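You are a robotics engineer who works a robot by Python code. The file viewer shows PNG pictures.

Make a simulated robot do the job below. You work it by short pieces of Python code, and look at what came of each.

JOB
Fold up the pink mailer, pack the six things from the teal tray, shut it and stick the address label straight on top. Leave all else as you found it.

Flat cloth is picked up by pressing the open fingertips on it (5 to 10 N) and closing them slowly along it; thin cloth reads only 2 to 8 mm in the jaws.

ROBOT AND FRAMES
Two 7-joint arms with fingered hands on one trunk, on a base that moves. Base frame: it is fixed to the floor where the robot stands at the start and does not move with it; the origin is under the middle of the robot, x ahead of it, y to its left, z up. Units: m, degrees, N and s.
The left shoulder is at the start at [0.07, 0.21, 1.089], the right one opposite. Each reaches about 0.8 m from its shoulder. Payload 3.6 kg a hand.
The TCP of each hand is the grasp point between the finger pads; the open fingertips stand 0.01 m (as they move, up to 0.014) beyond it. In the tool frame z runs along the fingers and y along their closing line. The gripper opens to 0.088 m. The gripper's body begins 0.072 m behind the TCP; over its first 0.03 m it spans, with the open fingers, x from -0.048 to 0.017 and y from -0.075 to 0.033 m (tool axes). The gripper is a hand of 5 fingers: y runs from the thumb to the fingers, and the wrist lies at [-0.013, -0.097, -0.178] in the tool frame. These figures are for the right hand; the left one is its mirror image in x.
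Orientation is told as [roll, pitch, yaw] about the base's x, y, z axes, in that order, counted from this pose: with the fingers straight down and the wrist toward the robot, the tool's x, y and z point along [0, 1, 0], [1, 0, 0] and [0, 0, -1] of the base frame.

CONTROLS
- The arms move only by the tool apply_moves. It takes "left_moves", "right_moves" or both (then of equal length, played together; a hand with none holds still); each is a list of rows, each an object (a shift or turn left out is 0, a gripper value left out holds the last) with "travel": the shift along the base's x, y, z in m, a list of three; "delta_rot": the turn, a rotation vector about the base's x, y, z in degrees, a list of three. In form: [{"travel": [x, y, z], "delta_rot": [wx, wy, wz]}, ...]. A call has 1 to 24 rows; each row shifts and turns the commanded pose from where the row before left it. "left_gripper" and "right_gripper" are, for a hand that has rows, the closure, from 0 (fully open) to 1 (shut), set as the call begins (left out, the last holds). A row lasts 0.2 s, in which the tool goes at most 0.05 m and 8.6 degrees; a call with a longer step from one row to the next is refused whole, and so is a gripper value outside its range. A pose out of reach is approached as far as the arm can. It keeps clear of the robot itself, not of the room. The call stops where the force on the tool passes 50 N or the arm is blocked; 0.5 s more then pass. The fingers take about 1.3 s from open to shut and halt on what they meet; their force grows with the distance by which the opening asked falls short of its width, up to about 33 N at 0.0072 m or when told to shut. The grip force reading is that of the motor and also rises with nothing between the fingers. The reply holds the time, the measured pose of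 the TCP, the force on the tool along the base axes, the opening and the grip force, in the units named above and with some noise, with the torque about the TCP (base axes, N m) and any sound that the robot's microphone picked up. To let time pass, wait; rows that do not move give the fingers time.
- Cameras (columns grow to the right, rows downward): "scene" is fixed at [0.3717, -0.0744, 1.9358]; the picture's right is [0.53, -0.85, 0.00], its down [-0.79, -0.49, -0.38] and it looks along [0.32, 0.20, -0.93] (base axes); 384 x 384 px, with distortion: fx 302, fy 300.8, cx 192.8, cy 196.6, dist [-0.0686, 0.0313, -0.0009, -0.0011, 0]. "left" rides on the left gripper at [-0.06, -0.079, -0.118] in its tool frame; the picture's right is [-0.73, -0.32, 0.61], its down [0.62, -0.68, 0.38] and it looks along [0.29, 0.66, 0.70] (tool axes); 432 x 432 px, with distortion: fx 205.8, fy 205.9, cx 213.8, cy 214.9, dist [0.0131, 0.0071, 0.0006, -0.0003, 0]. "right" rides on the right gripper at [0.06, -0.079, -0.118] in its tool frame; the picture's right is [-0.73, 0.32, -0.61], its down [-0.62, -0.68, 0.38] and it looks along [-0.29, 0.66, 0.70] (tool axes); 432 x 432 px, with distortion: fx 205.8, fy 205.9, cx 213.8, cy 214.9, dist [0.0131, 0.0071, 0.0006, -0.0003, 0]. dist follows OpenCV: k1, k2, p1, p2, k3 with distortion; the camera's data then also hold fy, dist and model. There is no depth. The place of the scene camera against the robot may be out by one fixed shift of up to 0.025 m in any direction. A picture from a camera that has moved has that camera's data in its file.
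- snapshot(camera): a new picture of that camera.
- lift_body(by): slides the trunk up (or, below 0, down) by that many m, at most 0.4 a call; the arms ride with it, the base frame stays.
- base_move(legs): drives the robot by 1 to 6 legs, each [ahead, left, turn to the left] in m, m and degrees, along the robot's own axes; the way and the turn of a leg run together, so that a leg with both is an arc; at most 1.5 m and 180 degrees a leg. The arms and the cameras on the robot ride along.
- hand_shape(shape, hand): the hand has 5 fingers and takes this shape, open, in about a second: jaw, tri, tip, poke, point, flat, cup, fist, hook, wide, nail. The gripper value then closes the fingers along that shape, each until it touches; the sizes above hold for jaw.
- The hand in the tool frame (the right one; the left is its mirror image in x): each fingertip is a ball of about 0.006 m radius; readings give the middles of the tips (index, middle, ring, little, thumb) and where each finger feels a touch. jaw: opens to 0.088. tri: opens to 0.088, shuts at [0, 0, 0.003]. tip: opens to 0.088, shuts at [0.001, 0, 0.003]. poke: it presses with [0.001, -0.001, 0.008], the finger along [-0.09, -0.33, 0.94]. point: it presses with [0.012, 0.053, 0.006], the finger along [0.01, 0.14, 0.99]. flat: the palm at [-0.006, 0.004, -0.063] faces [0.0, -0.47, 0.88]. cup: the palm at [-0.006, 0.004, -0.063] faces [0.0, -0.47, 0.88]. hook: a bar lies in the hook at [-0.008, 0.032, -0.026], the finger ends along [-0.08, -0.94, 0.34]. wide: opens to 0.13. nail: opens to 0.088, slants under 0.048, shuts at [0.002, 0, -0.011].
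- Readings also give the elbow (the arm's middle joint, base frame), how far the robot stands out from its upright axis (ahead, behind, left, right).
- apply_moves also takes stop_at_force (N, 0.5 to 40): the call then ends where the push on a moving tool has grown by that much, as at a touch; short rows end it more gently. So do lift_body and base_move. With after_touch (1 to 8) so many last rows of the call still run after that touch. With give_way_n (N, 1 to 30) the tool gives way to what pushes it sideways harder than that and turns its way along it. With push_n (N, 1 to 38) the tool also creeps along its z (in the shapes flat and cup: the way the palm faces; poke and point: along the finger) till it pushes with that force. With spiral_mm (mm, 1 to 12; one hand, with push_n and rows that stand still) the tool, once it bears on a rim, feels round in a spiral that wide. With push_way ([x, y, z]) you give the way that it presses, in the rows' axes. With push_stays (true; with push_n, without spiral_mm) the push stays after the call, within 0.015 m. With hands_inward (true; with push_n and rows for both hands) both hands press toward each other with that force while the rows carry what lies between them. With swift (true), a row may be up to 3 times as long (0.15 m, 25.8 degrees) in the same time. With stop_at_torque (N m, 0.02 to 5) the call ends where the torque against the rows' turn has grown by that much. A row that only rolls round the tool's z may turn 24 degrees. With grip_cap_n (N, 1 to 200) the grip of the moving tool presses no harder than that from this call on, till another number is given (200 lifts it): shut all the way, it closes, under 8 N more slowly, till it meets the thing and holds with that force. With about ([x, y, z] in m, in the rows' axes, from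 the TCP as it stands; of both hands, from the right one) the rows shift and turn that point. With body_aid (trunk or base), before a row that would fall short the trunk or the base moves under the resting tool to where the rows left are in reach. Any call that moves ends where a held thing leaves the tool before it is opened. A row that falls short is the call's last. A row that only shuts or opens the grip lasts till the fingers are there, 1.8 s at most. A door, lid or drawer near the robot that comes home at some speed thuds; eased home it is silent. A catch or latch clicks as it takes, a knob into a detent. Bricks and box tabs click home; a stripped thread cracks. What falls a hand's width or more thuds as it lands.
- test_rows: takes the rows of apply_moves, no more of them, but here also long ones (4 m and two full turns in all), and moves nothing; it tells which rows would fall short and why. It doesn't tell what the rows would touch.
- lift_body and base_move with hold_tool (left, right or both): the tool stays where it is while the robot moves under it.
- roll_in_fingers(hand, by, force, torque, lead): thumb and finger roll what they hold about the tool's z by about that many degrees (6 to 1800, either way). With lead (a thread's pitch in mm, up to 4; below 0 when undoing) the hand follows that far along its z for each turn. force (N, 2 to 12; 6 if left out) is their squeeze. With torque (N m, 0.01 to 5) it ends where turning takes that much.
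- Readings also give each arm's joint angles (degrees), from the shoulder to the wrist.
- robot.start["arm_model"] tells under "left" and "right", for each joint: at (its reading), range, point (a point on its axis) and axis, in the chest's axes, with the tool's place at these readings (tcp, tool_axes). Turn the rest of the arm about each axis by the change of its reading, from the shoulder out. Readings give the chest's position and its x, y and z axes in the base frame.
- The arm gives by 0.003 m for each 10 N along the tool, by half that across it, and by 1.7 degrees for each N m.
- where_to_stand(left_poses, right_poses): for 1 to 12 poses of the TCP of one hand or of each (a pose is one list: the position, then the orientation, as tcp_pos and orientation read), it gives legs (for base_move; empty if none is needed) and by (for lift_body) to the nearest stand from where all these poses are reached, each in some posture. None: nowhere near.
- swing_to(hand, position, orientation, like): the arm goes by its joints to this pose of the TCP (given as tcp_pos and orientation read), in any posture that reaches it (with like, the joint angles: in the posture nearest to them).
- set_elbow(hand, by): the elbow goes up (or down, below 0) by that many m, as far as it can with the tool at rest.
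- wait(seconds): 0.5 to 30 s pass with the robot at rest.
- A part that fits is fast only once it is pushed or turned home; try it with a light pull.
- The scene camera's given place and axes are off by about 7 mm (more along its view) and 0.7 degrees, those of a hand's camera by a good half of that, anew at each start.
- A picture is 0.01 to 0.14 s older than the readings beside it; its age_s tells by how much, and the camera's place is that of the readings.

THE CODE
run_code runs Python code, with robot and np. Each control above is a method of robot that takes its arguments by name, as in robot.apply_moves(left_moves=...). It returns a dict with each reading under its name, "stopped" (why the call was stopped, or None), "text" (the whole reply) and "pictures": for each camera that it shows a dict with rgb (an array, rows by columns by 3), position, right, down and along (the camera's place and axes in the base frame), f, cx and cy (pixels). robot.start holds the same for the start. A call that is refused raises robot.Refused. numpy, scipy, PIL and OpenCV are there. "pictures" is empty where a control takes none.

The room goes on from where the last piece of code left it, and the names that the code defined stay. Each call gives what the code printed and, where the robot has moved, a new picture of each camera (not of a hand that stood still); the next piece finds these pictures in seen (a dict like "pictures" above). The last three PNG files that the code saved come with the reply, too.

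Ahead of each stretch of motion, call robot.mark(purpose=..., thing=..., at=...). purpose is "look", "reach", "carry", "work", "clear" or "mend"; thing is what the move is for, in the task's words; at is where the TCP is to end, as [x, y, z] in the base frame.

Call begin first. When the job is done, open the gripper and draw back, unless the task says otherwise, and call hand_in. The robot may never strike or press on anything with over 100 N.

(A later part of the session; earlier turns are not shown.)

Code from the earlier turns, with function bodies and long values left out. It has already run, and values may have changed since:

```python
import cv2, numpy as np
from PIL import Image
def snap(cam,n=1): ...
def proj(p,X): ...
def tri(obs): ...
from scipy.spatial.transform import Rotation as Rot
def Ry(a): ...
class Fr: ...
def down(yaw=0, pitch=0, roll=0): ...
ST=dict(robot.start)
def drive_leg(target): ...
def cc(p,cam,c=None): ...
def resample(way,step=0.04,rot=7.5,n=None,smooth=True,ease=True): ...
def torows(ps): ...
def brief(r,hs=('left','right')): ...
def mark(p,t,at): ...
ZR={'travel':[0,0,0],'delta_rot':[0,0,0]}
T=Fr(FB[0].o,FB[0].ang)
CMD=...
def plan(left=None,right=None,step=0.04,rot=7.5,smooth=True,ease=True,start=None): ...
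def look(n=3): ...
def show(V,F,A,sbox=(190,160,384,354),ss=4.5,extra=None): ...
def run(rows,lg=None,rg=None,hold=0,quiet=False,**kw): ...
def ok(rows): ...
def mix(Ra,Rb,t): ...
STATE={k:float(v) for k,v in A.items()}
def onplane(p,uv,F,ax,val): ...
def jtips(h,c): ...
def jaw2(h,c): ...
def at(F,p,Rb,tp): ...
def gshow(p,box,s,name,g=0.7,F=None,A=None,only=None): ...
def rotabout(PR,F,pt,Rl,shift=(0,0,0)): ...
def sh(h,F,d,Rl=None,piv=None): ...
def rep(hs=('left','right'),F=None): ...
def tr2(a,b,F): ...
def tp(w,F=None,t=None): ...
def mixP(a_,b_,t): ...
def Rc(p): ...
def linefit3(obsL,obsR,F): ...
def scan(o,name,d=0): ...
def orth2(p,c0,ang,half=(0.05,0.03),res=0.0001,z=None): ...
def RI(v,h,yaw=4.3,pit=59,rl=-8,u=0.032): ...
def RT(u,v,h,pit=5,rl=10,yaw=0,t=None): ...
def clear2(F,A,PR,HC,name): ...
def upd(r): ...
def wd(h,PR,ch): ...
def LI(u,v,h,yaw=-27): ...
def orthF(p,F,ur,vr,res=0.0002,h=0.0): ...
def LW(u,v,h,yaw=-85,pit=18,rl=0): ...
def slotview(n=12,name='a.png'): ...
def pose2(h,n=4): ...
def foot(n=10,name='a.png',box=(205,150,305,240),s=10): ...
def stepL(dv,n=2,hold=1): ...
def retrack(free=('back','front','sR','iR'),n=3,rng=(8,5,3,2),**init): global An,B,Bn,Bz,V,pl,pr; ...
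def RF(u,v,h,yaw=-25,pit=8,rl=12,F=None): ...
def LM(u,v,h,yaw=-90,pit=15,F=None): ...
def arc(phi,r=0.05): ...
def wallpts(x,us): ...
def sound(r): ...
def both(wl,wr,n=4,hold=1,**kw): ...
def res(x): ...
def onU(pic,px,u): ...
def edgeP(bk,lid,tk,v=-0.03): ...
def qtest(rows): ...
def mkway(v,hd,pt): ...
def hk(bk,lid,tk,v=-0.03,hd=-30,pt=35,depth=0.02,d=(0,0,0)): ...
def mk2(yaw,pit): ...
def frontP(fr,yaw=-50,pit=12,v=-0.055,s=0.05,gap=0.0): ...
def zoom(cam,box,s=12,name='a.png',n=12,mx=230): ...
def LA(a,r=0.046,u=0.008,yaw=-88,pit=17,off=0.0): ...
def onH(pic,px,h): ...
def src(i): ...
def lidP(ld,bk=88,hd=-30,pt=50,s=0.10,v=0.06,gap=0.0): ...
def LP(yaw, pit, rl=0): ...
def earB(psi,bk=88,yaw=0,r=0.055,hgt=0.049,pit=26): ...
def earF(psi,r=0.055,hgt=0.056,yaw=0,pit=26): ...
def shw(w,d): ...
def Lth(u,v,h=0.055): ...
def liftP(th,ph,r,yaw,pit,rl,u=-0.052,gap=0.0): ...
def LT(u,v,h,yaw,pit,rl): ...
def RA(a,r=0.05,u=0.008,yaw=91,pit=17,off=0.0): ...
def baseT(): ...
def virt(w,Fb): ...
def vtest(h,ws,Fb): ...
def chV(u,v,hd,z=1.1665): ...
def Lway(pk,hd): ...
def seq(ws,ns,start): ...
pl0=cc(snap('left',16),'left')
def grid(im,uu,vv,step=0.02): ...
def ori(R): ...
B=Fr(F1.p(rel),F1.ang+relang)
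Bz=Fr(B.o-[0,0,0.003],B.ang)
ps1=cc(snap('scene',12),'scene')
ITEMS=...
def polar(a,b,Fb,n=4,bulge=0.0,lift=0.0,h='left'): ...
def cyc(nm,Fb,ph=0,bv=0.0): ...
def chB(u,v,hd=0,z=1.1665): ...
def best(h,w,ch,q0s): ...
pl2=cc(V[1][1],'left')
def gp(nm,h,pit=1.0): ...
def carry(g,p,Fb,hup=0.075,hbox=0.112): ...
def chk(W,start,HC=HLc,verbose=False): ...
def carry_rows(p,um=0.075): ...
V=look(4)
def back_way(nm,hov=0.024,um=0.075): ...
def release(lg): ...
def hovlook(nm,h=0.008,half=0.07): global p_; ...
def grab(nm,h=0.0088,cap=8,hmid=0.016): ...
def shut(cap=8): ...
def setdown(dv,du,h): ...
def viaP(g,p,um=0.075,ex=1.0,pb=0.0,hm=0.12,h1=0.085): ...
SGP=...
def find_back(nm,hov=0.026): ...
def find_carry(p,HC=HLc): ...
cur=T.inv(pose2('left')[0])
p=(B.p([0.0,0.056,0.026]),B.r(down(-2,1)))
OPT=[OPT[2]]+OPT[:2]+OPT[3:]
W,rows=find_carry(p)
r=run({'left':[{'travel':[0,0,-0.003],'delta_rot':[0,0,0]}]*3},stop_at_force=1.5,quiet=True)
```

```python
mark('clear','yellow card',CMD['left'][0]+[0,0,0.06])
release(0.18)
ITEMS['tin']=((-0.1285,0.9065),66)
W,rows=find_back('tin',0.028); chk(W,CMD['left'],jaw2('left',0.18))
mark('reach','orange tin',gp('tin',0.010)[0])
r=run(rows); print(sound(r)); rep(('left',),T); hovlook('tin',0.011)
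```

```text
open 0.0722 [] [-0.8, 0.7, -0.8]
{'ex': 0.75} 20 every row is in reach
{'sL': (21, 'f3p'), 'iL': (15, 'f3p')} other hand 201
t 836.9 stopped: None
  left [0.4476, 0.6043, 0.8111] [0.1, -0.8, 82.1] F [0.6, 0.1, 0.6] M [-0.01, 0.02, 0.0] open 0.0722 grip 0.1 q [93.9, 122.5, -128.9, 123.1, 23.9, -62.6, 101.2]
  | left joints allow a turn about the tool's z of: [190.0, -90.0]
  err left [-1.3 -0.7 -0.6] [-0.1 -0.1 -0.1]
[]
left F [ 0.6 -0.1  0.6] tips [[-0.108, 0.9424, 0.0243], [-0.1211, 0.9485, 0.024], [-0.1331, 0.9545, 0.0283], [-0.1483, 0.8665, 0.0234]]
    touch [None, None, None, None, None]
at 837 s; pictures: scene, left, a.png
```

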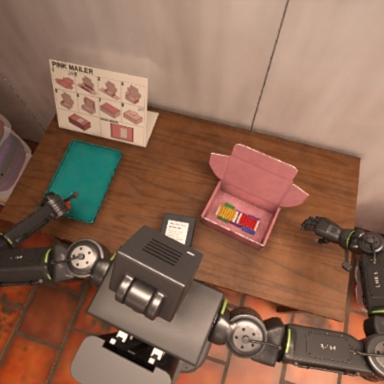

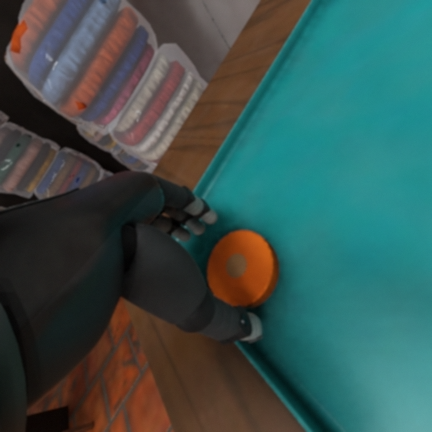

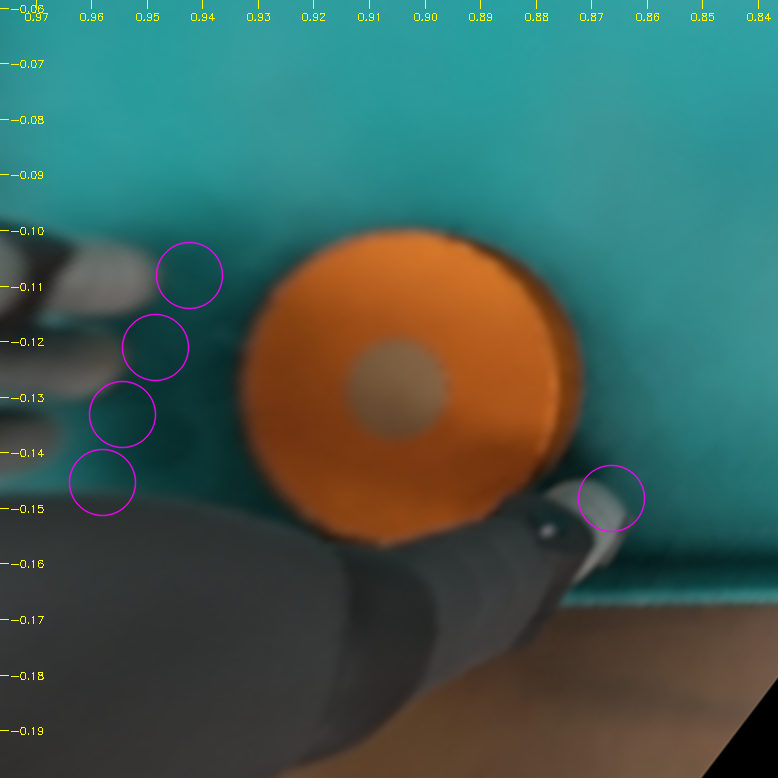

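```python
ITEMS['tin']=((-0.1262,0.9043),67)
r=grab('tin',0.0104); r=shut()
assert r['left_finger_force']>6 and r['left_opening']>0.045
p=(B.p([0.0,0.0,0.036]),B.r(down(0,1)))
W,rows=find_carry(p)
mark('carry','orange tin',p[0]-[0,0,0.006])
r=run(rows); print(sound(r)); rep(('left',))
assert not r['bad'] and r['left_opening']>0.045
r=run({'left':[{'travel':[0,0,-0.003],'delta_rot':[0,0,0]}]*4},stop_at_force=1.5,quiet=True); rep(('left',)); print(B.inv(pose2('left')[0]))
```

```text
left F [ 0.2  0.7 -0.6] tips [[-0.1036, 0.9403, 0.0081], [-0.1168, 0.9461, 0.0078], [-0.1289, 0.9519, 0.0122], [-0.1425, 0.8636, 0.0067]]
    touch [None, None, None, None, None]
open 0.0482 grip 8.4 []
left F [-0.2 -0.4  1.3] tips [[-0.1078, 0.929, 0.0071], [-0.1213, 0.9364, 0.0086], [-0.1367, 0.9361, 0.0116], [-0.1368, 0.8752, 0.0079]]
    touch [[-0.1091, 0.9266, 0.0074], [-0.1225, 0.9324, 0.0076], None, None, [-0.1356, 0.8793, 0.0074]]
{'ex': 0.75} 21 every row is in reach
{} other hand 146
t 844.5 stopped: None
  left [0.7799, -0.0178, 0.8209] [0.3, -0.7, 5.5] F [1.0, 0.7, -0.6] M [-0.02, 0.02, -0.01] open 0.0471 grip 8.1 q [88.3, -1.4, -119.1, 97.5, 44.3, -72.3, 113.8]
  | left_touch: [[-0.0058, 0.0259, 0.0028], [0.0087, 0.0269, 0.0046], -, -, [0.0004, -0.0265, 0.0032]]
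  | left joints allow a turn about the tool's z of: [80.0, -50.0]
  err left [-2.1  0.1  1.1] [ 0.1  0.4 -0.2]
[]
left F [ 1.1  0.6 -0.6] tips [[0.028, -0.0047, 0.0344], [0.0277, 0.0092, 0.0345], [0.0233, 0.024, 0.0374], [-0.0328, 0.0003, 0.0343]]
    touch [[0.0239, -0.0055, 0.0346], [0.0249, 0.009, 0.0328], None, None, [-0.0285, 0.0008, 0.0337]]
t 845.7 stopped: stopped in row 4 (left hand): the force on the tool changed by as much as was asked; the commanded pose now lies on the row's line, as far along as the tool got
  left [0.7808, -0.0189, 0.8162] [0.3, -0.7, 5.4] F [0.1, 0.6, 0.0] M [-0.02, -0.03, 0.02] open 0.0471 grip 8.0 q [87.3, -1.4, -118.7, 96.7, 43.7, -72.3, 113.1]
  | left_touch: [[-0.0048, 0.0255, 0.0037], [0.0088, 0.0258, 0.0031], -, -, [0.0005, -0.0271, 0.003]]
  | left joints allow a turn about the tool's z of: [80.0, -50.0]
  | stopped in row 4 (left hand): the force on the tool changed by as much as was asked; the commanded pose now lies on the row's line, as far along as the tool got
  err left [0. 0. 0.] [0. 0. 0.]
left F [0.2 0.6 0. ] tips [[0.0313, -0.0059, 0.0302], [0.031, 0.008, 0.0303], [0.0266, 0.0227, 0.0332], [-0.0295, -0.0009, 0.0301]]
    touch [[0.0268, -0.0058, 0.0296], [0.0271, 0.0078, 0.0302], None, None, [-0.0258, -0.0003, 0.0297]]
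[ 0.0013 -0.0009  0.033 ]
at 846 s; pictures: scene, left
```

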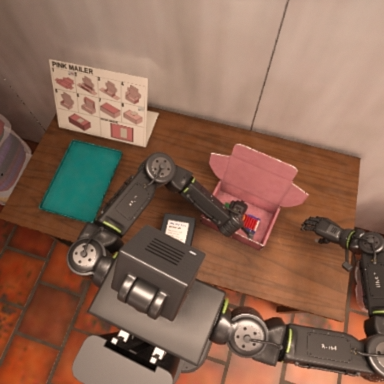

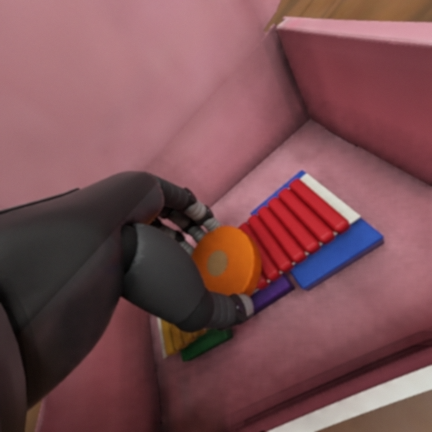

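```python
retrack(('back','lid','tuck'),n=4,rng=(5,3,2))
print(B.inv(T.p([-0.03,0.36,0])),B.inv(T.p([-0.03,0.495,0])))
def hinge(bk): return np.array([0.0808+0.0775*np.cos(np.radians(bk)),0.0775*np.sin(np.radians(bk))-0.003])
def lidpt(bk,lam,s,d):   # point at s along the lid, d to its inner side; returns u,h
    l=np.radians(lam); return hinge(bk)+s*np.array([-np.cos(l),np.sin(l)])+d*np.array([-np.sin(l),-np.cos(l)])
def flapw(h,u,v,hh_,pit=22,hd=90,tilt=0,ref=None):
    sg=1 if h=='left' else -1; R=Ry(-tilt)@down(-sg*hd,pit); t=jtips(h,0)[1] if ref is None else ref
    return at(B,[u,sg*v,hh_],R,t)
def tuckw(bk,lam,tau,e=0.055,v=0.02,hd=15,pit=28,c=0.3,gap=0.0):
    cr=lidpt(bk,lam,0.159,0); a=np.radians(lam-tau); d=np.array([-np.cos(a),np.sin(a)]); n=np.array([np.sin(a),np.cos(a)])
    P=cr+e*d+(0.0075+gap)*n; return at(B,[P[0],v,P[1]],down(hd,pit),jtips('right',c)[4])
QR=[[90,20,-120,70,0,40,90],[80,50,-100,70,40,-50,60],[100,40,-130,60,-30,50,120],[70,40,-90,60,90,-50,0],[60,60,-90,120,-20,-30,90]]
for su,z in [(-0.46,1.1665),(-0.48,1.1665),(-0.50,1.1665),(-0.48,1.23)]:
    ch_=chB(su,0,0,z); print(su,z)
    print('  flap start',best('right',flapw('right',0.125,0.196,0.172),ch_,QR),' tilt15',best('right',flapw('right',0.125,0.196,0.172,tilt=15),ch_,QR))
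    print('  flap end',best('right',flapw('right',-0.02,0.122,0.084),ch_,QR))
    for hd in (10,35):
        print('  tuck hd',hd,[best('right',tuckw(86,36,t,hd=hd,pit=pt),ch_,QR) for t,pt in ((0,25),(60,30),(110,16))])
```

```text
track [0.0182 0.2138] -10.6 {'back': 79.1, 'lid': 3.0, 'tuck': -2.4} med 0.34 [188, 14, 137]
[-0.0743  0.1348  0.    ] [-0.0991  0.2675  0.    ]
-0.46 1.1665
  flap start ([86, 44, -105, 52, -20, 76, 80], 0.563)  tilt15 ([82, 52, -97, 64, -26, 65, 71], 0.537)
  flap end ([60, 63, -86, 98, -41, 48, 90], 0.436)
  tuck hd 10 [([133, -1, -129, 138, 41, -76, 146], 0.271), ([-9, -10, -45, 137, -39, -72, 15], 0.272), ([111, 5, -131, 127, 32, -76, 134], 0.32)]
  tuck hd 35 [([109, 27, -116, 140, 19, -67, 106], 0.259), ([53, 34, -83, 141, -2, -74, 68], 0.256), ([88, 27, -112, 128, 18, -63, 91], 0.314)]
-0.48 1.1665
  flap start ([86, 38, -108, 40, 164, -81, -103], 0.581)  tilt15 ([83, 47, -98, 56, -23, 68, 69], 0.555)
  flap end ([65, 60, -90, 93, -38, 49, 88], 0.453)
  tuck hd 10 [([130, 2, -129, 134, 39, -75, 141], 0.285), ([-4, -10, -43, 135, -36, -73, 15], 0.284), ([108, 8, -128, 124, 31, -75, 128], 0.334)]
  tuck hd 35 [([101, 30, -110, 137, 20, -65, 96], 0.276), ([62, 35, -89, 137, 1, -71, 74], 0.271), ([81, 30, -103, 125, 20, -62, 81], 0.33)]
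-0.5 1.1665
  flap start None  tilt15 ([83, 41, -100, 46, -21, 72, 67], 0.574)
  flap end ([68, 57, -93, 88, -35, 51, 86], 0.471)
  tuck hd 10 [([127, 6, -128, 131, 37, -74, 135], 0.3), ([0, -9, -41, 132, -33, -74, 17], 0.297), ([104, 11, -126, 120, 30, -73, 122], 0.349)]
  tuck hd 35 [([102, 31, -111, 133, 21, -61, 96], 0.292), ([66, 35, -91, 134, 2, -67, 76], 0.287), ([80, 30, -101, 121, 22, -59, 77], 0.346)]
-0.48 1.23
  flap start ([82, 32, -122, 31, -2, 81, 67], 0.592)  tilt15 ([75, 43, -97, 48, -22, 68, 61], 0.57)
  flap end ([57, 55, -89, 84, -36, 49, 79], 0.483)
  tuck hd 10 [([119, -2, -135, 131, 30, -81, 146], 0.301), ([-7, -1, -44, 128, -37, -64, 28], 0.313), ([89, 13, -124, 118, 19, -80, 120], 0.36)]
  tuck hd 35 [([76, 33, -100, 133, 8, -67, 83], 0.291), ([46, 35, -85, 131, -11, -63, 69], 0.302), ([64, 30, -98, 118, 10, -59, 74], 0.356)]
at 846 s; pictures: none, as the robot has not moved
```

```python
Fc=Fr(B.p([-0.465,0.0,0]),B.ang); legc=drive_leg(Fc); print(legc)
cur=CMD['left']
preL=flapw('left',0.115,0.215,0.168,20,90,8); preR=flapw('right',0.115,-(-0.215),0.168,20,90,8)
pL0=virt(preL,Fc); print('target before drive',B.inv(pL0[0]))
up=(B.p([0,0.005,0.10]),cur[1])
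for ex,pb,um in [(1,0,0.0),(1,20,0.0),(2,20,0),(0.6,25,0),(1,35,-0.03),(0.5,0,0)]:
    pts=[B.p([um,0.08,0.135]),B.p([um,0.20,0.16]),B.p([um+0.02,0.30,0.17])]; W=[up]
    for P_,t,b_ in zip(pts,(0.2,0.55,0.85),(0.5,1,0.6)):
        W.append((P_,mix(cur[1],pL0[1],t**ex)@Rot.from_rotvec([np.radians(SGP*pb*b_),0,0]).as_matrix()))
    W.append(pL0); rows=plan(left=W); print(ex,pb,len(rows['left']),qtest(rows))
```

```text
[-0.004307619284543115, -0.07674160203292743, -2.9999803648924637]
target before drive [0.0958 0.3695 0.1526]
1 0 16 left hand would fall short: row 11 (row 11: joint 3 at its end (1 is at the shoulder); short by 0.025 m and 7.0 degrees; another posture of the arm reaches the last pose;
1 20 17 every row is in reach
2 20 17 every row is in reach
0.6 25 18 every row is in reach
1 35 19 left hand would fall short: row 13, 14, 15, 16, 17, 18, 19 (row 13: joint 3, 7 at its end (1 is at the shoulder); short by 0.02 m and 5.0 degrees; another posture of the 
0.5 0 17 every row is in reach
at 846 s; pictures: scene
```

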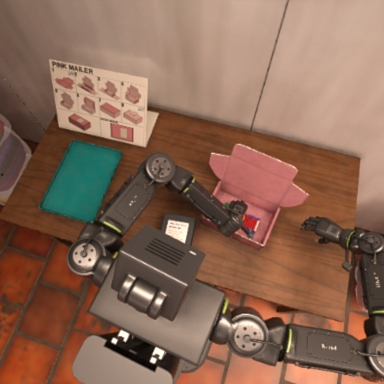

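```python
def ballpos(phi,lam=98,bk=80,s0=0.095,lead=0.0):
    d=np.interp(phi,[15,60],[0.0715,0.063]); f=np.radians(phi)
    uh=lidpt(bk,lam,s0,d*np.sin(f)-0.0075*np.cos(f)); return uh[0]-lead,0.1145+d*np.cos(f)+0.0075*np.sin(f),uh[1]
def flapseq(h):
    W=[flapw(h,0.131,0.194,0.168,20,90,8)]
    for phi,lam,bk,tl in [(15,92,80,8),(45,90,80,6),(70,86,80,4),(93,78,81,2),(94,60,83,0),(93,48,85,0),(91,38,86,0)]:
        u,v,hh_=ballpos(phi,lam,bk); W.append(flapw(h,u,v,hh_,20,90,tl))
    return W
for w in flapseq('left'): print(B.inv(w[0]+w[1]@jtips('left',0)[1]).round(4))
def exitL(ex,pb,um=0.0):
    pts=[B.p([um,0.08,0.135]),B.p([um,0.20,0.16]),B.p([um+0.02,0.30,0.17])]; W=[up]
    for P_,t,b_ in zip(pts,(0.2,0.55,0.85),(0.5,1,0.6)):
        W.append((P_,mix(cur[1],pL0[1],t**ex)@Rot.from_rotvec([np.radians(SGP*pb*b_),0,0]).as_matrix()))
    return W+[pL0]
for ex,pb in [(1,20),(2,20),(0.6,25),(0.5,0),(0.7,12),(1.5,28)]:
    W=exitL(ex,pb); ps_=resample([cur]+W,0.06,11,ease=False); ws=ps_+[virt(w,Fc) for w in flapseq('left')]
    rows=torows(ws); print(ex,pb,len(ps_)-1,len(rows),robot.test_rows(left_moves=rows)['text'].split('\n')[0][:200])
print(vtest('right',[preR]+flapseq('right'),Fc))
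```

```text
[0.131 0.194 0.168]
[0.0863 0.1855 0.1687]
[0.053  0.1664 0.1683]
[0.0311 0.1431 0.1641]
[0.0112 0.1187 0.1533]
[-0.0121  0.1176  0.1245]
[-0.0231  0.1187  0.1024]
[-0.0275  0.1209  0.0831]
1 20 11 19 every row is in reach
2 20 11 19 every row is in reach
0.6 25 12 20 every row is in reach
0.5 0 11 19 every row is in reach
0.7 12 11 19 every row is in reach
1.5 28 11 19 every row is in reach
every row is in reach
at 846 s; pictures: scene
```

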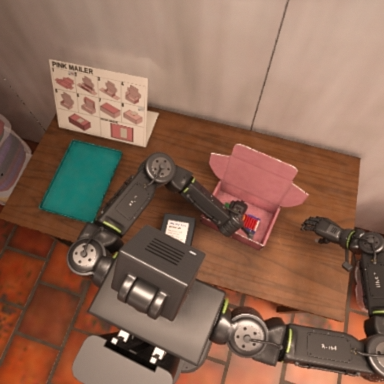

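```python
X,e=tri([(pl0,np.array([242,75.])),(ps1,np.array([147.5,78.5]))]); print('stand top right',T.inv(X).round(3),e)
print('bottom right',onplane(pl2,[344,183],T,2,0).round(3))
W=exitL(1,20); H0=jaw2('left',0); chk(W,cur,H0)
for w in W[-3:]:
    Xs=T.inv(w[0]+H0[0]@w[1].T); i=(Xs[:,0]+H0[1])[Xs[:,1]>0.60].argmax() if (Xs[:,1]>0.6).any() else None
    if i is not None: print(Xs[Xs[:,1]>0.6][i].round(3),H0[1][Xs[:,1]>0.6][i])
```

```text
stand top right [0.379 0.682 0.261] [0.0, 0.0]
bottom right [0.228 0.676 0.   ]
{'back': (29, 'f1'), 'front': (26, 't0')} other hand 146
[0.082 0.667 0.271] 0.042
[0.195 0.711 0.287] 0.042
at 846 s; pictures: none, as the robot has not moved
```

```python
mark('clear','orange tin',up[0])
release(0.0)
W=exitL(1,20); rows=ok(plan(left=W,step=0.04))
mark('reach','left flap of the lid',preL[0])
r=run(rows); print(sound(r)); assert not r['bad']
r=upd(robot.base_move(legs=[drive_leg(Fc)])); brief(r); print(sound(r))
for h in('left','right'): CMD[h]=pose2(h,2)
print(B.inv(baseT().o),baseT().ang-B.ang); rep()
retrack(('back','lid','tuck','dL','dR'),n=3,rng=(5,3,2))
show(V,Bz,STATE,(170,120,330,270),5.5)
```

```text
open 0.0831 [] [0.7, 0.5, 0.4]
TEST 17 rows: every row is in reach
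left fingertips at the last pose, as now bent (base frame): [[0.839, 0.311, 0.95], [0.854, 0.312, 0.951], [0.867, 0.316, 0.956], [0.876, 0.325, 0.972], [0.834, 0.405, 0.918]]
t 856.3 stopped: None
  left [0.8392, 0.3595, 0.9351] [8.4, -20.1, -84.0] F [0.8, -0.1, -1.0] M [-0.02, 0.03, -0.01] open 0.0831 grip 0.1 q [82.8, 52.5, -97.1, 61.8, -27.7, 70.7, 76.6]
  | left joints allow a turn about the tool's z of: [10.0, -70.0]
  err left [-1.5  1.7 -0.9] [-0.4  0.2  0.2]
[]
t 857.8 stopped: None
  left [0.8623, 0.2507, 0.9352] [8.4, -20.0, -87.0] F [0.4, -0.6, -0.1] M [0.03, 0.01, 0.03] open 0.0831 grip 0.0 q [82.8, 52.4, -97.1, 61.8, -27.7, 70.6, 76.6]
  right [0.7936, -0.3643, 0.953] [0.0, -15.1, 80.6] F [0.2, -0.5, -0.3] M [0.03, -0.03, -0.03] open 0.0486 grip 0.0 q [105.3, 83.2, -118.5, 96.3, -36.0, 59.9, 96.2]
[]
[-0.4631 -0.0057  0.    ] -0.10001963510753598
left F [ 0.3 -0.6 -0.1] tips [[0.1003, 0.216, 0.1666], [0.1147, 0.2148, 0.166], [0.1278, 0.217, 0.1726], [0.1089, 0.3099, 0.1343]]
    touch [None, None, None, None, None]
right F [ 0.2 -0.5 -0.3] tips [[-0.0167, -0.3136, 0.174], [-0.0036, -0.3165, 0.1739], [0.01, -0.3213, 0.1778], [-0.0274, -0.3718, 0.159]]
    touch [None, None, None, None, None]
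track [0.0192 0.2163] -10.7 {'back': 79.8, 'lid': 2.2, 'tuck': -2.2, 'dL': 3.9, 'dR': 0.2} med 0.38 [255, 141, 202]
at 858 s; pictures: scene, right, left, a.png, b.png, c.png
```

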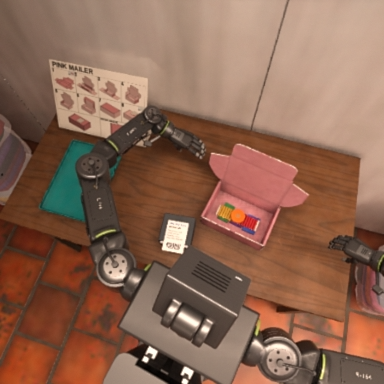

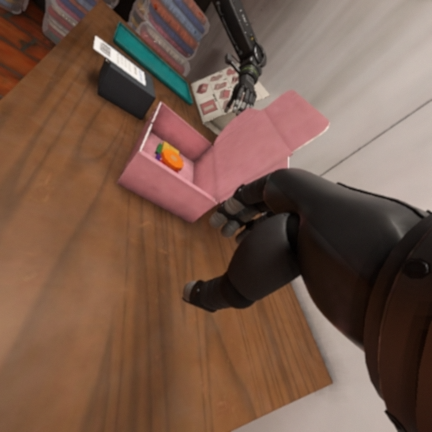

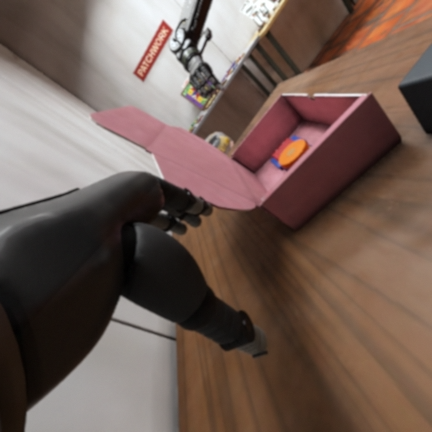

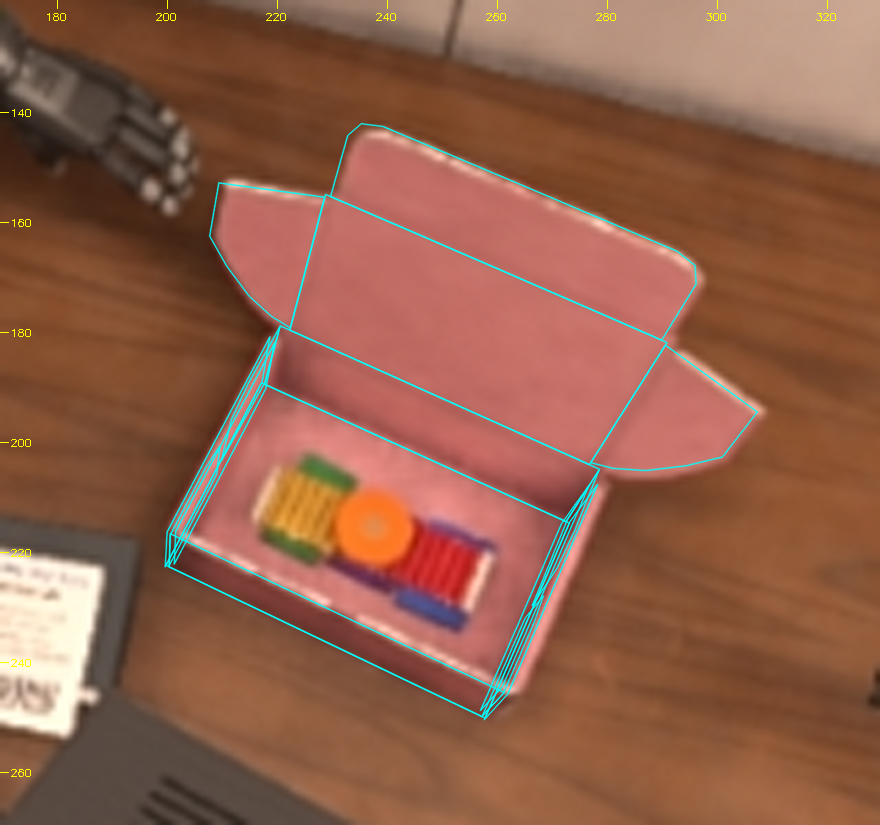

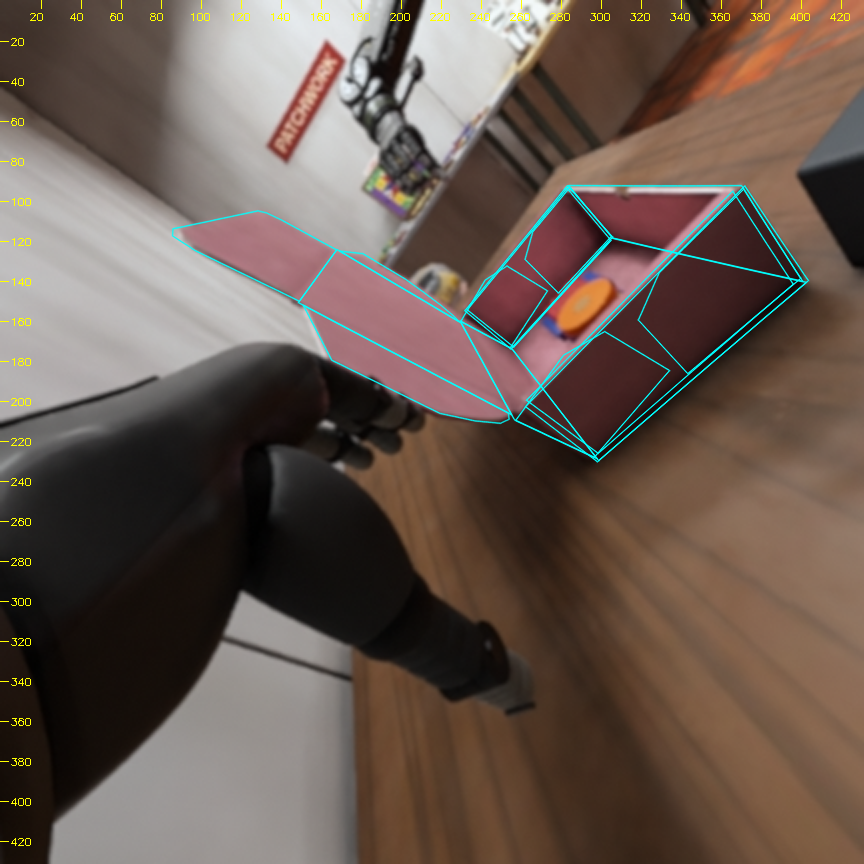

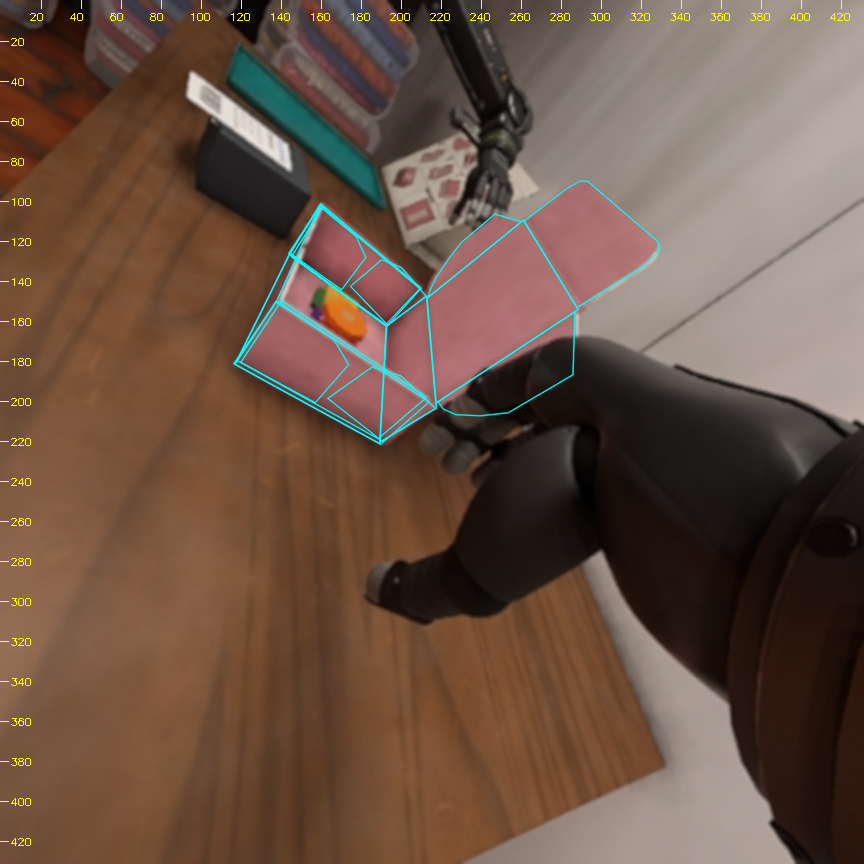

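```python
sL_=flapw('left',0.124,0.199,0.168,20,90,8); sR_=flapw('right',0.124,0.201,0.168,20,90,8)
midR=flapw('right',0.095,0.235,0.17,18,86,5)
rows=ok(plan(left=[sL_],right=[midR,sR_],step=0.03))
mark('reach','side flaps of the lid',sR_[0])
r=run(rows,rg=0.0); print(sound(r)); rep()
V=look(8); pl=cc(V[1][1],'left'); pr=cc(V[2][1],'right'); ps=cc(V[0][1],'scene')
def tipsW(h):
    P,R=pose2(h,2); return P+np.array(ST[h+'_fingertips'])@R.T
def topview(p,hh_,ur,vr,name,res=0.0003,tips=True):
    im,uu,vv=orthF(p,B,ur,vr,res,hh_); c=grid(im,uu,vv,0.02)
    if tips:
      for h in ('left','right'):
        for X in tipsW(h):
            q=onplane(p,proj(p,X),B,2,hh_); cv2.circle(c,(int((vv[0]-q[1])/res),int((uu[0]-q[0])/res)),int(0.006/res),(255,0,255),1,cv2.LINE_AA)
    Image.fromarray(c).save(name); return c
topview(ps,0.168,(0.0,0.2),(-0.25,0.25),'a.png',0.00035)
gshow(pl,(130,130,290,260),6,'b.png',0.7); gshow(pr,(140,130,300,260),6,'c.png',0.7)
```

```text
TEST 7 rows: every row is in reach
left fingertips at the last pose, as now bent (base frame): [[0.872, 0.192, 0.95], [0.887, 0.193, 0.951], [0.9, 0.195, 0.956], [0.909, 0.204, 0.972], [0.872, 0.287, 0.918]]
right fingertips at the last pose, as now bent (base frame): [[0.913, -0.224, 0.943], [0.927, -0.222, 0.944], [0.94, -0.222, 0.95], [0.952, -0.223, 0.962], [0.926, -0.28, 0.923]]
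t 860.2 stopped: None
  left [0.8747, 0.2405, 0.935] [8.5, -19.9, -87.4] F [0.0, -0.3, 0.6] M [0.01, -0.01, -0.01] open 0.0831 grip 0.1 q [82.9, 49.5, -96.9, 59.7, -28.0, 70.3, 77.1]
  right [0.9239, -0.2527, 0.9382] [-8.6, -19.7, 98.3] F [-0.9, 0.3, 0.4] M [0.0, -0.01, 0.0] open 0.0805 grip 0.0 q [89.7, 49.2, -109.0, 62.3, -19.8, 66.4, 74.5]
  | left joints allow a turn about the tool's z of: [10.0, -70.0]
  | right joints allow a turn about the tool's z of: [70.0, -10.0]
  err left [ 0.7 -0.3 -1.4] [-0.1  0.1 -0. ]
  err right [1.3 0.8 1.8] [-0.1 -0.   0. ]
[]
left F [-0.  -0.3  0.6] tips [[0.1112, 0.1989, 0.1658], [0.1256, 0.1977, 0.1652], [0.1387, 0.1997, 0.1719], [0.1205, 0.2929, 0.1337]]
    touch [None, None, None, None, None]
right F [-0.9  0.4  0.4] tips [[0.1115, -0.2018, 0.1668], [0.1257, -0.2004, 0.1699], [0.139, -0.2013, 0.1743], [0.1206, -0.2947, 0.1364]]
    touch [None, None, None, None, None]
at 876 s; pictures: scene, right, left, a.png, b.png, c.png
```

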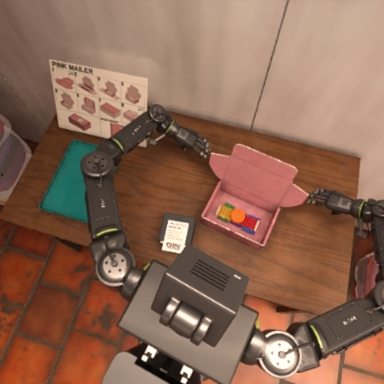

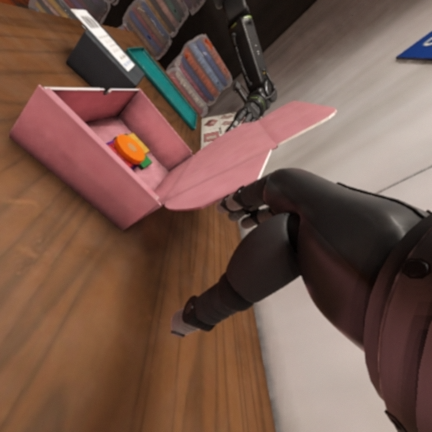

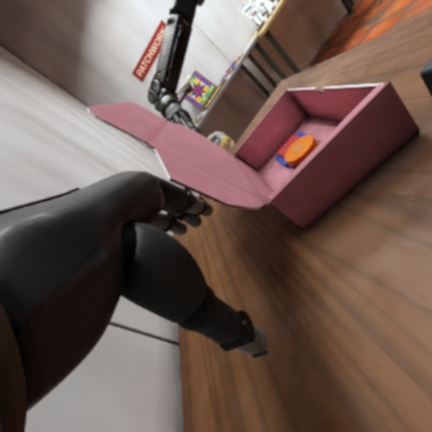

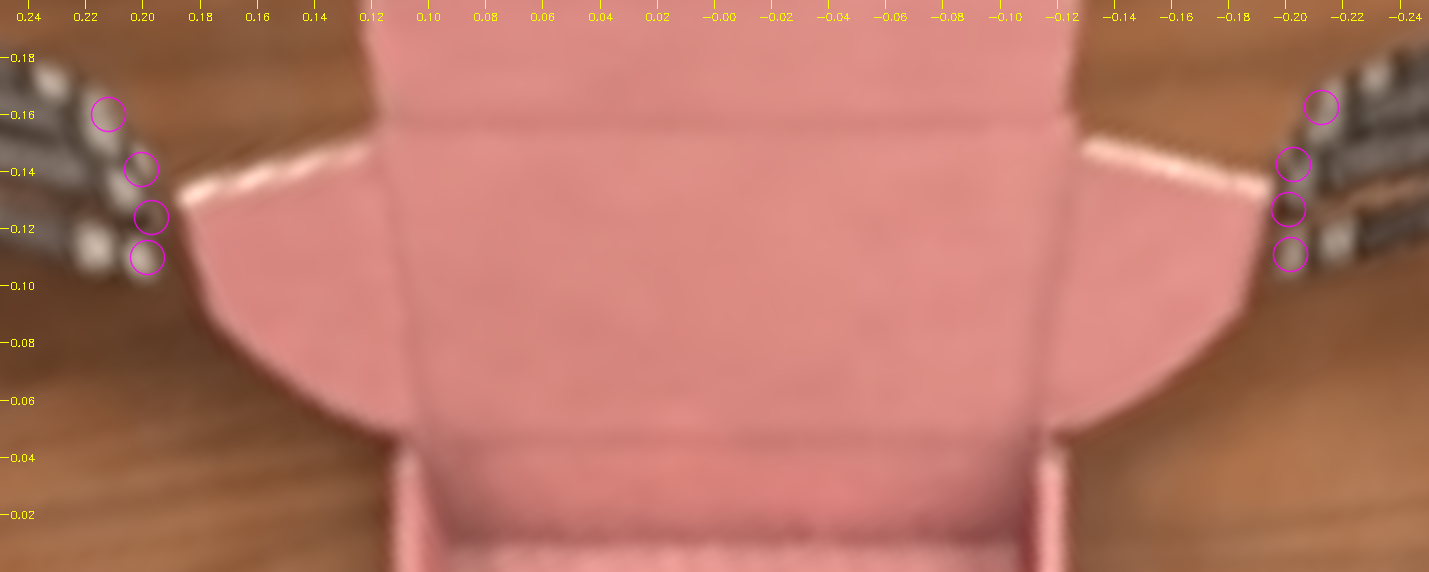

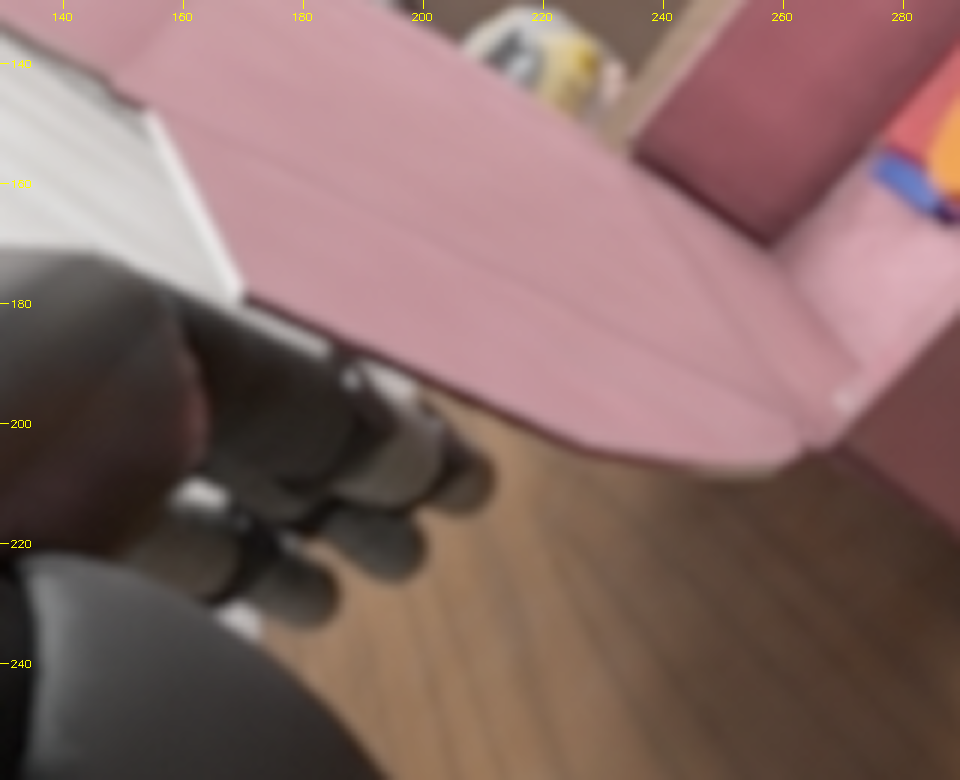

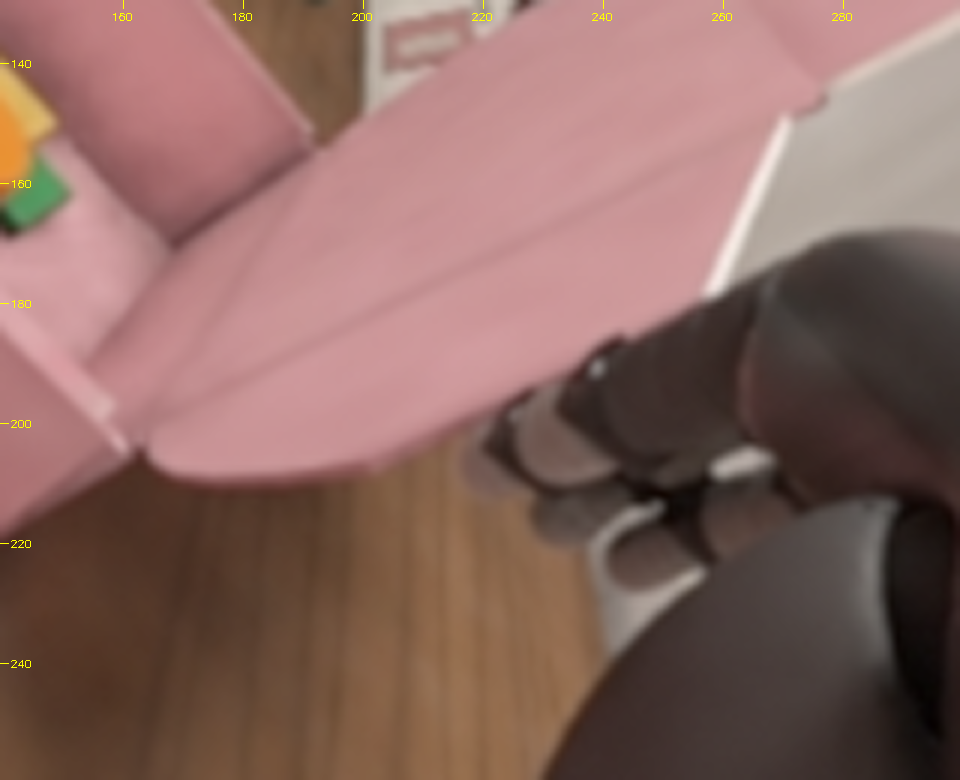

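```python
B=Fr(B.p([0,-0.004,0]),B.ang); Bz=Fr(B.o-[0,0,0.003],B.ang)
TM={'left':np.array(ST['left_fingertips'][1]),'right':np.array(ST['right_fingertips'][1])}; print(TM)
for h in('left','right'): CMD[h]=pose2(h,3)
def fw(h,u,v,hh_,tl=8,pit=20): return flapw(h,u,v,hh_,pit,90,tl,jtips(h,0)[1])
def both_path(pts,ns,du={'left':0,'right':0},dv={'left':0,'right':0},**kw):
    rows={h:torows(seq([fw(h,p[0]+du[h],p[1]+dv[h],*p[2:]) for p in pts],ns,CMD[h])) for h in('left','right')}
    t=qtest(rows); assert 'every row' in t,t
    r=run(rows,quiet=True,**kw); print('t',r['time_s'],r['stopped'],sound(r)); rep(); return r
mark('work','side flaps of the lid',fw('right',-0.027,0.121,0.084)[0])
r=both_path([(0.117,0.192,0.168),(0.085,0.1815,0.168)],[3,7],du={'left':-0.001,'right':0.001},dv={'left':-0.0005,'right':0})
ps=cc(snap('scene',4),'scene'); topview(ps,0.168,(-0.06,0.2),(-0.25,0.25),'a.png',0.00035)
```

```text
{'left': array([0.0097, 0.0504, 0.0049]), 'right': array([-0.0094,  0.0499,  0.0028])}
t 886.6 None []
left F [1.  7.4 2.5] tips [[0.07, 0.1841, 0.1691], [0.0836, 0.1847, 0.1683], [0.0975, 0.1851, 0.1752], [0.079, 0.2779, 0.1364]]
    touch [None, [0.0841, 0.1782, 0.1832], None, None, None]
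right F [-0.9 -8.6  1.2] tips [[0.0706, -0.1846, 0.1644], [0.0835, -0.1841, 0.1656], [0.0981, -0.1842, 0.172], [0.0797, -0.2775, 0.1339]]
    touch [None, [0.0802, -0.1776, 0.1808], None, None, None]
at 895 s; pictures: scene, right, left, a.png
```

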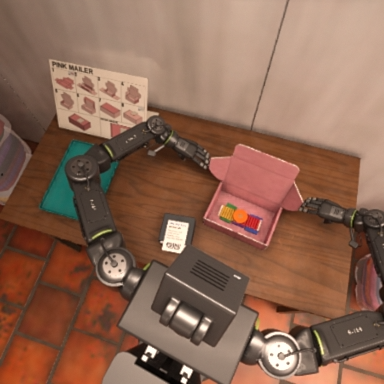

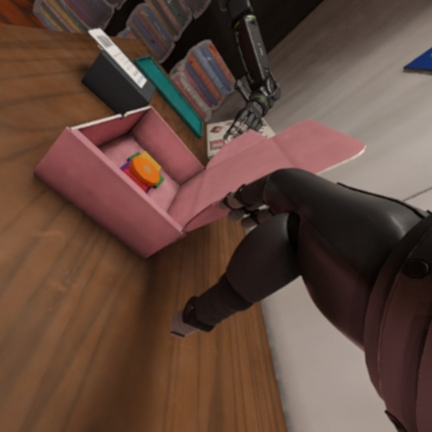

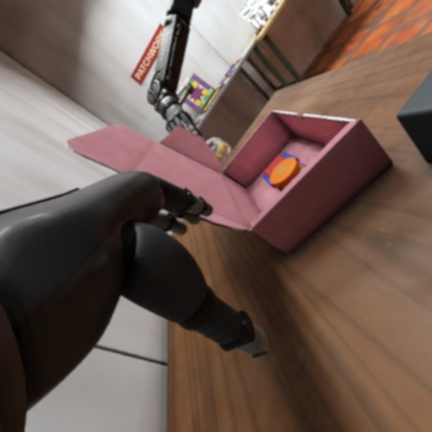

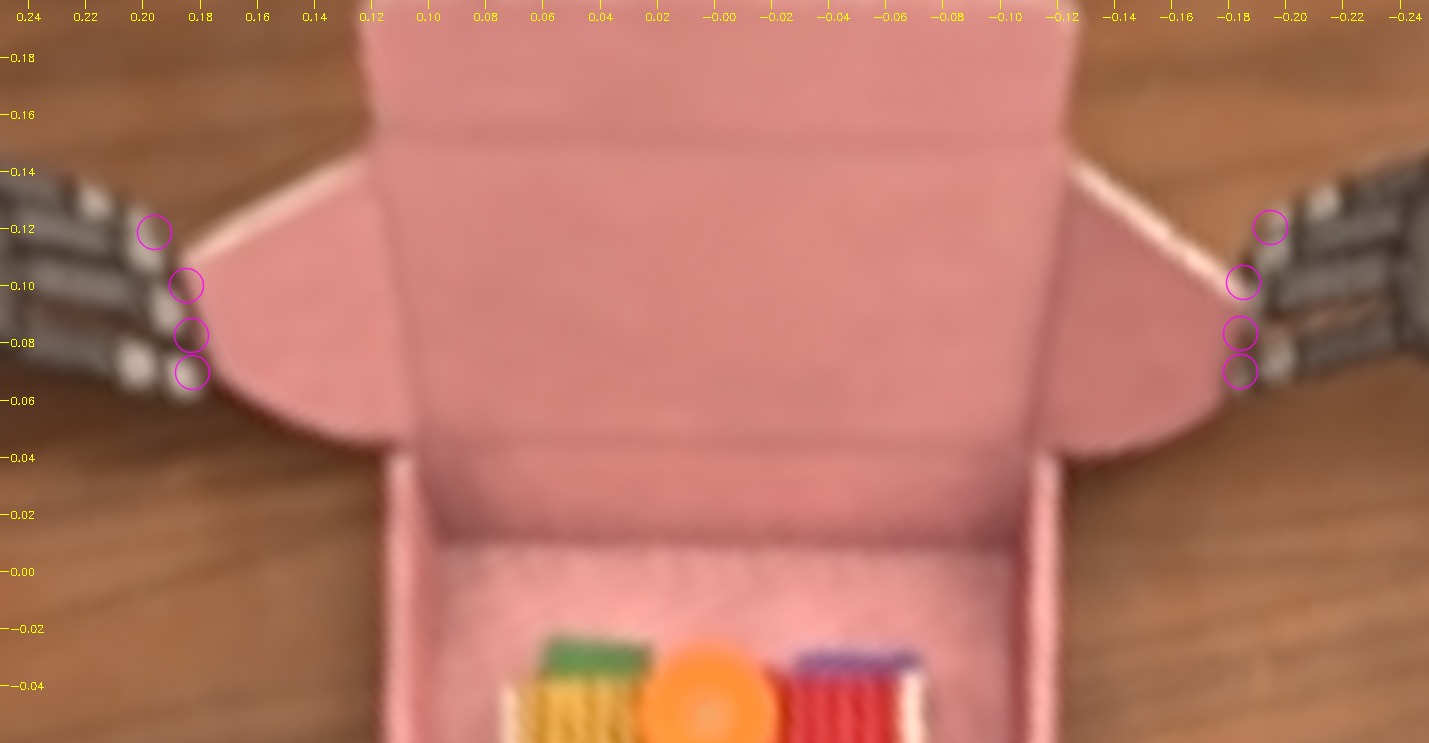

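```python
def edgeball(phi,ul=0.107):
    f=np.radians(phi); return (ul-0.0695*np.sin(f)+0.0025, 0.1145+0.0695*np.cos(f)+0.0035, 0.168+0.0695*(np.sin(f)-0.38)*0.1)
pts=[edgeball(p_h) for p_h in (32,42,52,62)]; print(np.round(pts,4))
r=both_path(pts,[2,2,2,2],du={'left':0.001,'right':0.0})
ps=cc(snap('scene',4),'scene'); topview(ps,0.168,(-0.06,0.2),(-0.25,0.25),'a.png',0.00035)
```

```text
[[0.0727 0.1769 0.169 ]
 [0.063  0.1696 0.17  ]
 [0.0547 0.1608 0.1708]
 [0.0481 0.1506 0.1715]]
t 896.8 None []
left F [ 0.3  2.1 -0.7] tips [[0.0346, 0.1529, 0.1705], [0.0476, 0.152, 0.1711], [0.0622, 0.1537, 0.1766], [0.0439, 0.2468, 0.1383]]
    touch [None, [0.0518, 0.1473, 0.1736], None, None, None]
right F [-0.8 -1.5  0.8] tips [[0.0322, -0.1495, 0.1684], [0.0464, -0.1506, 0.169], [0.0604, -0.1519, 0.1731], [0.0419, -0.2453, 0.135]]
    touch [[0.036, -0.143, 0.1701], None, None, None, None]
at 897 s; pictures: scene, right, left, a.png
```

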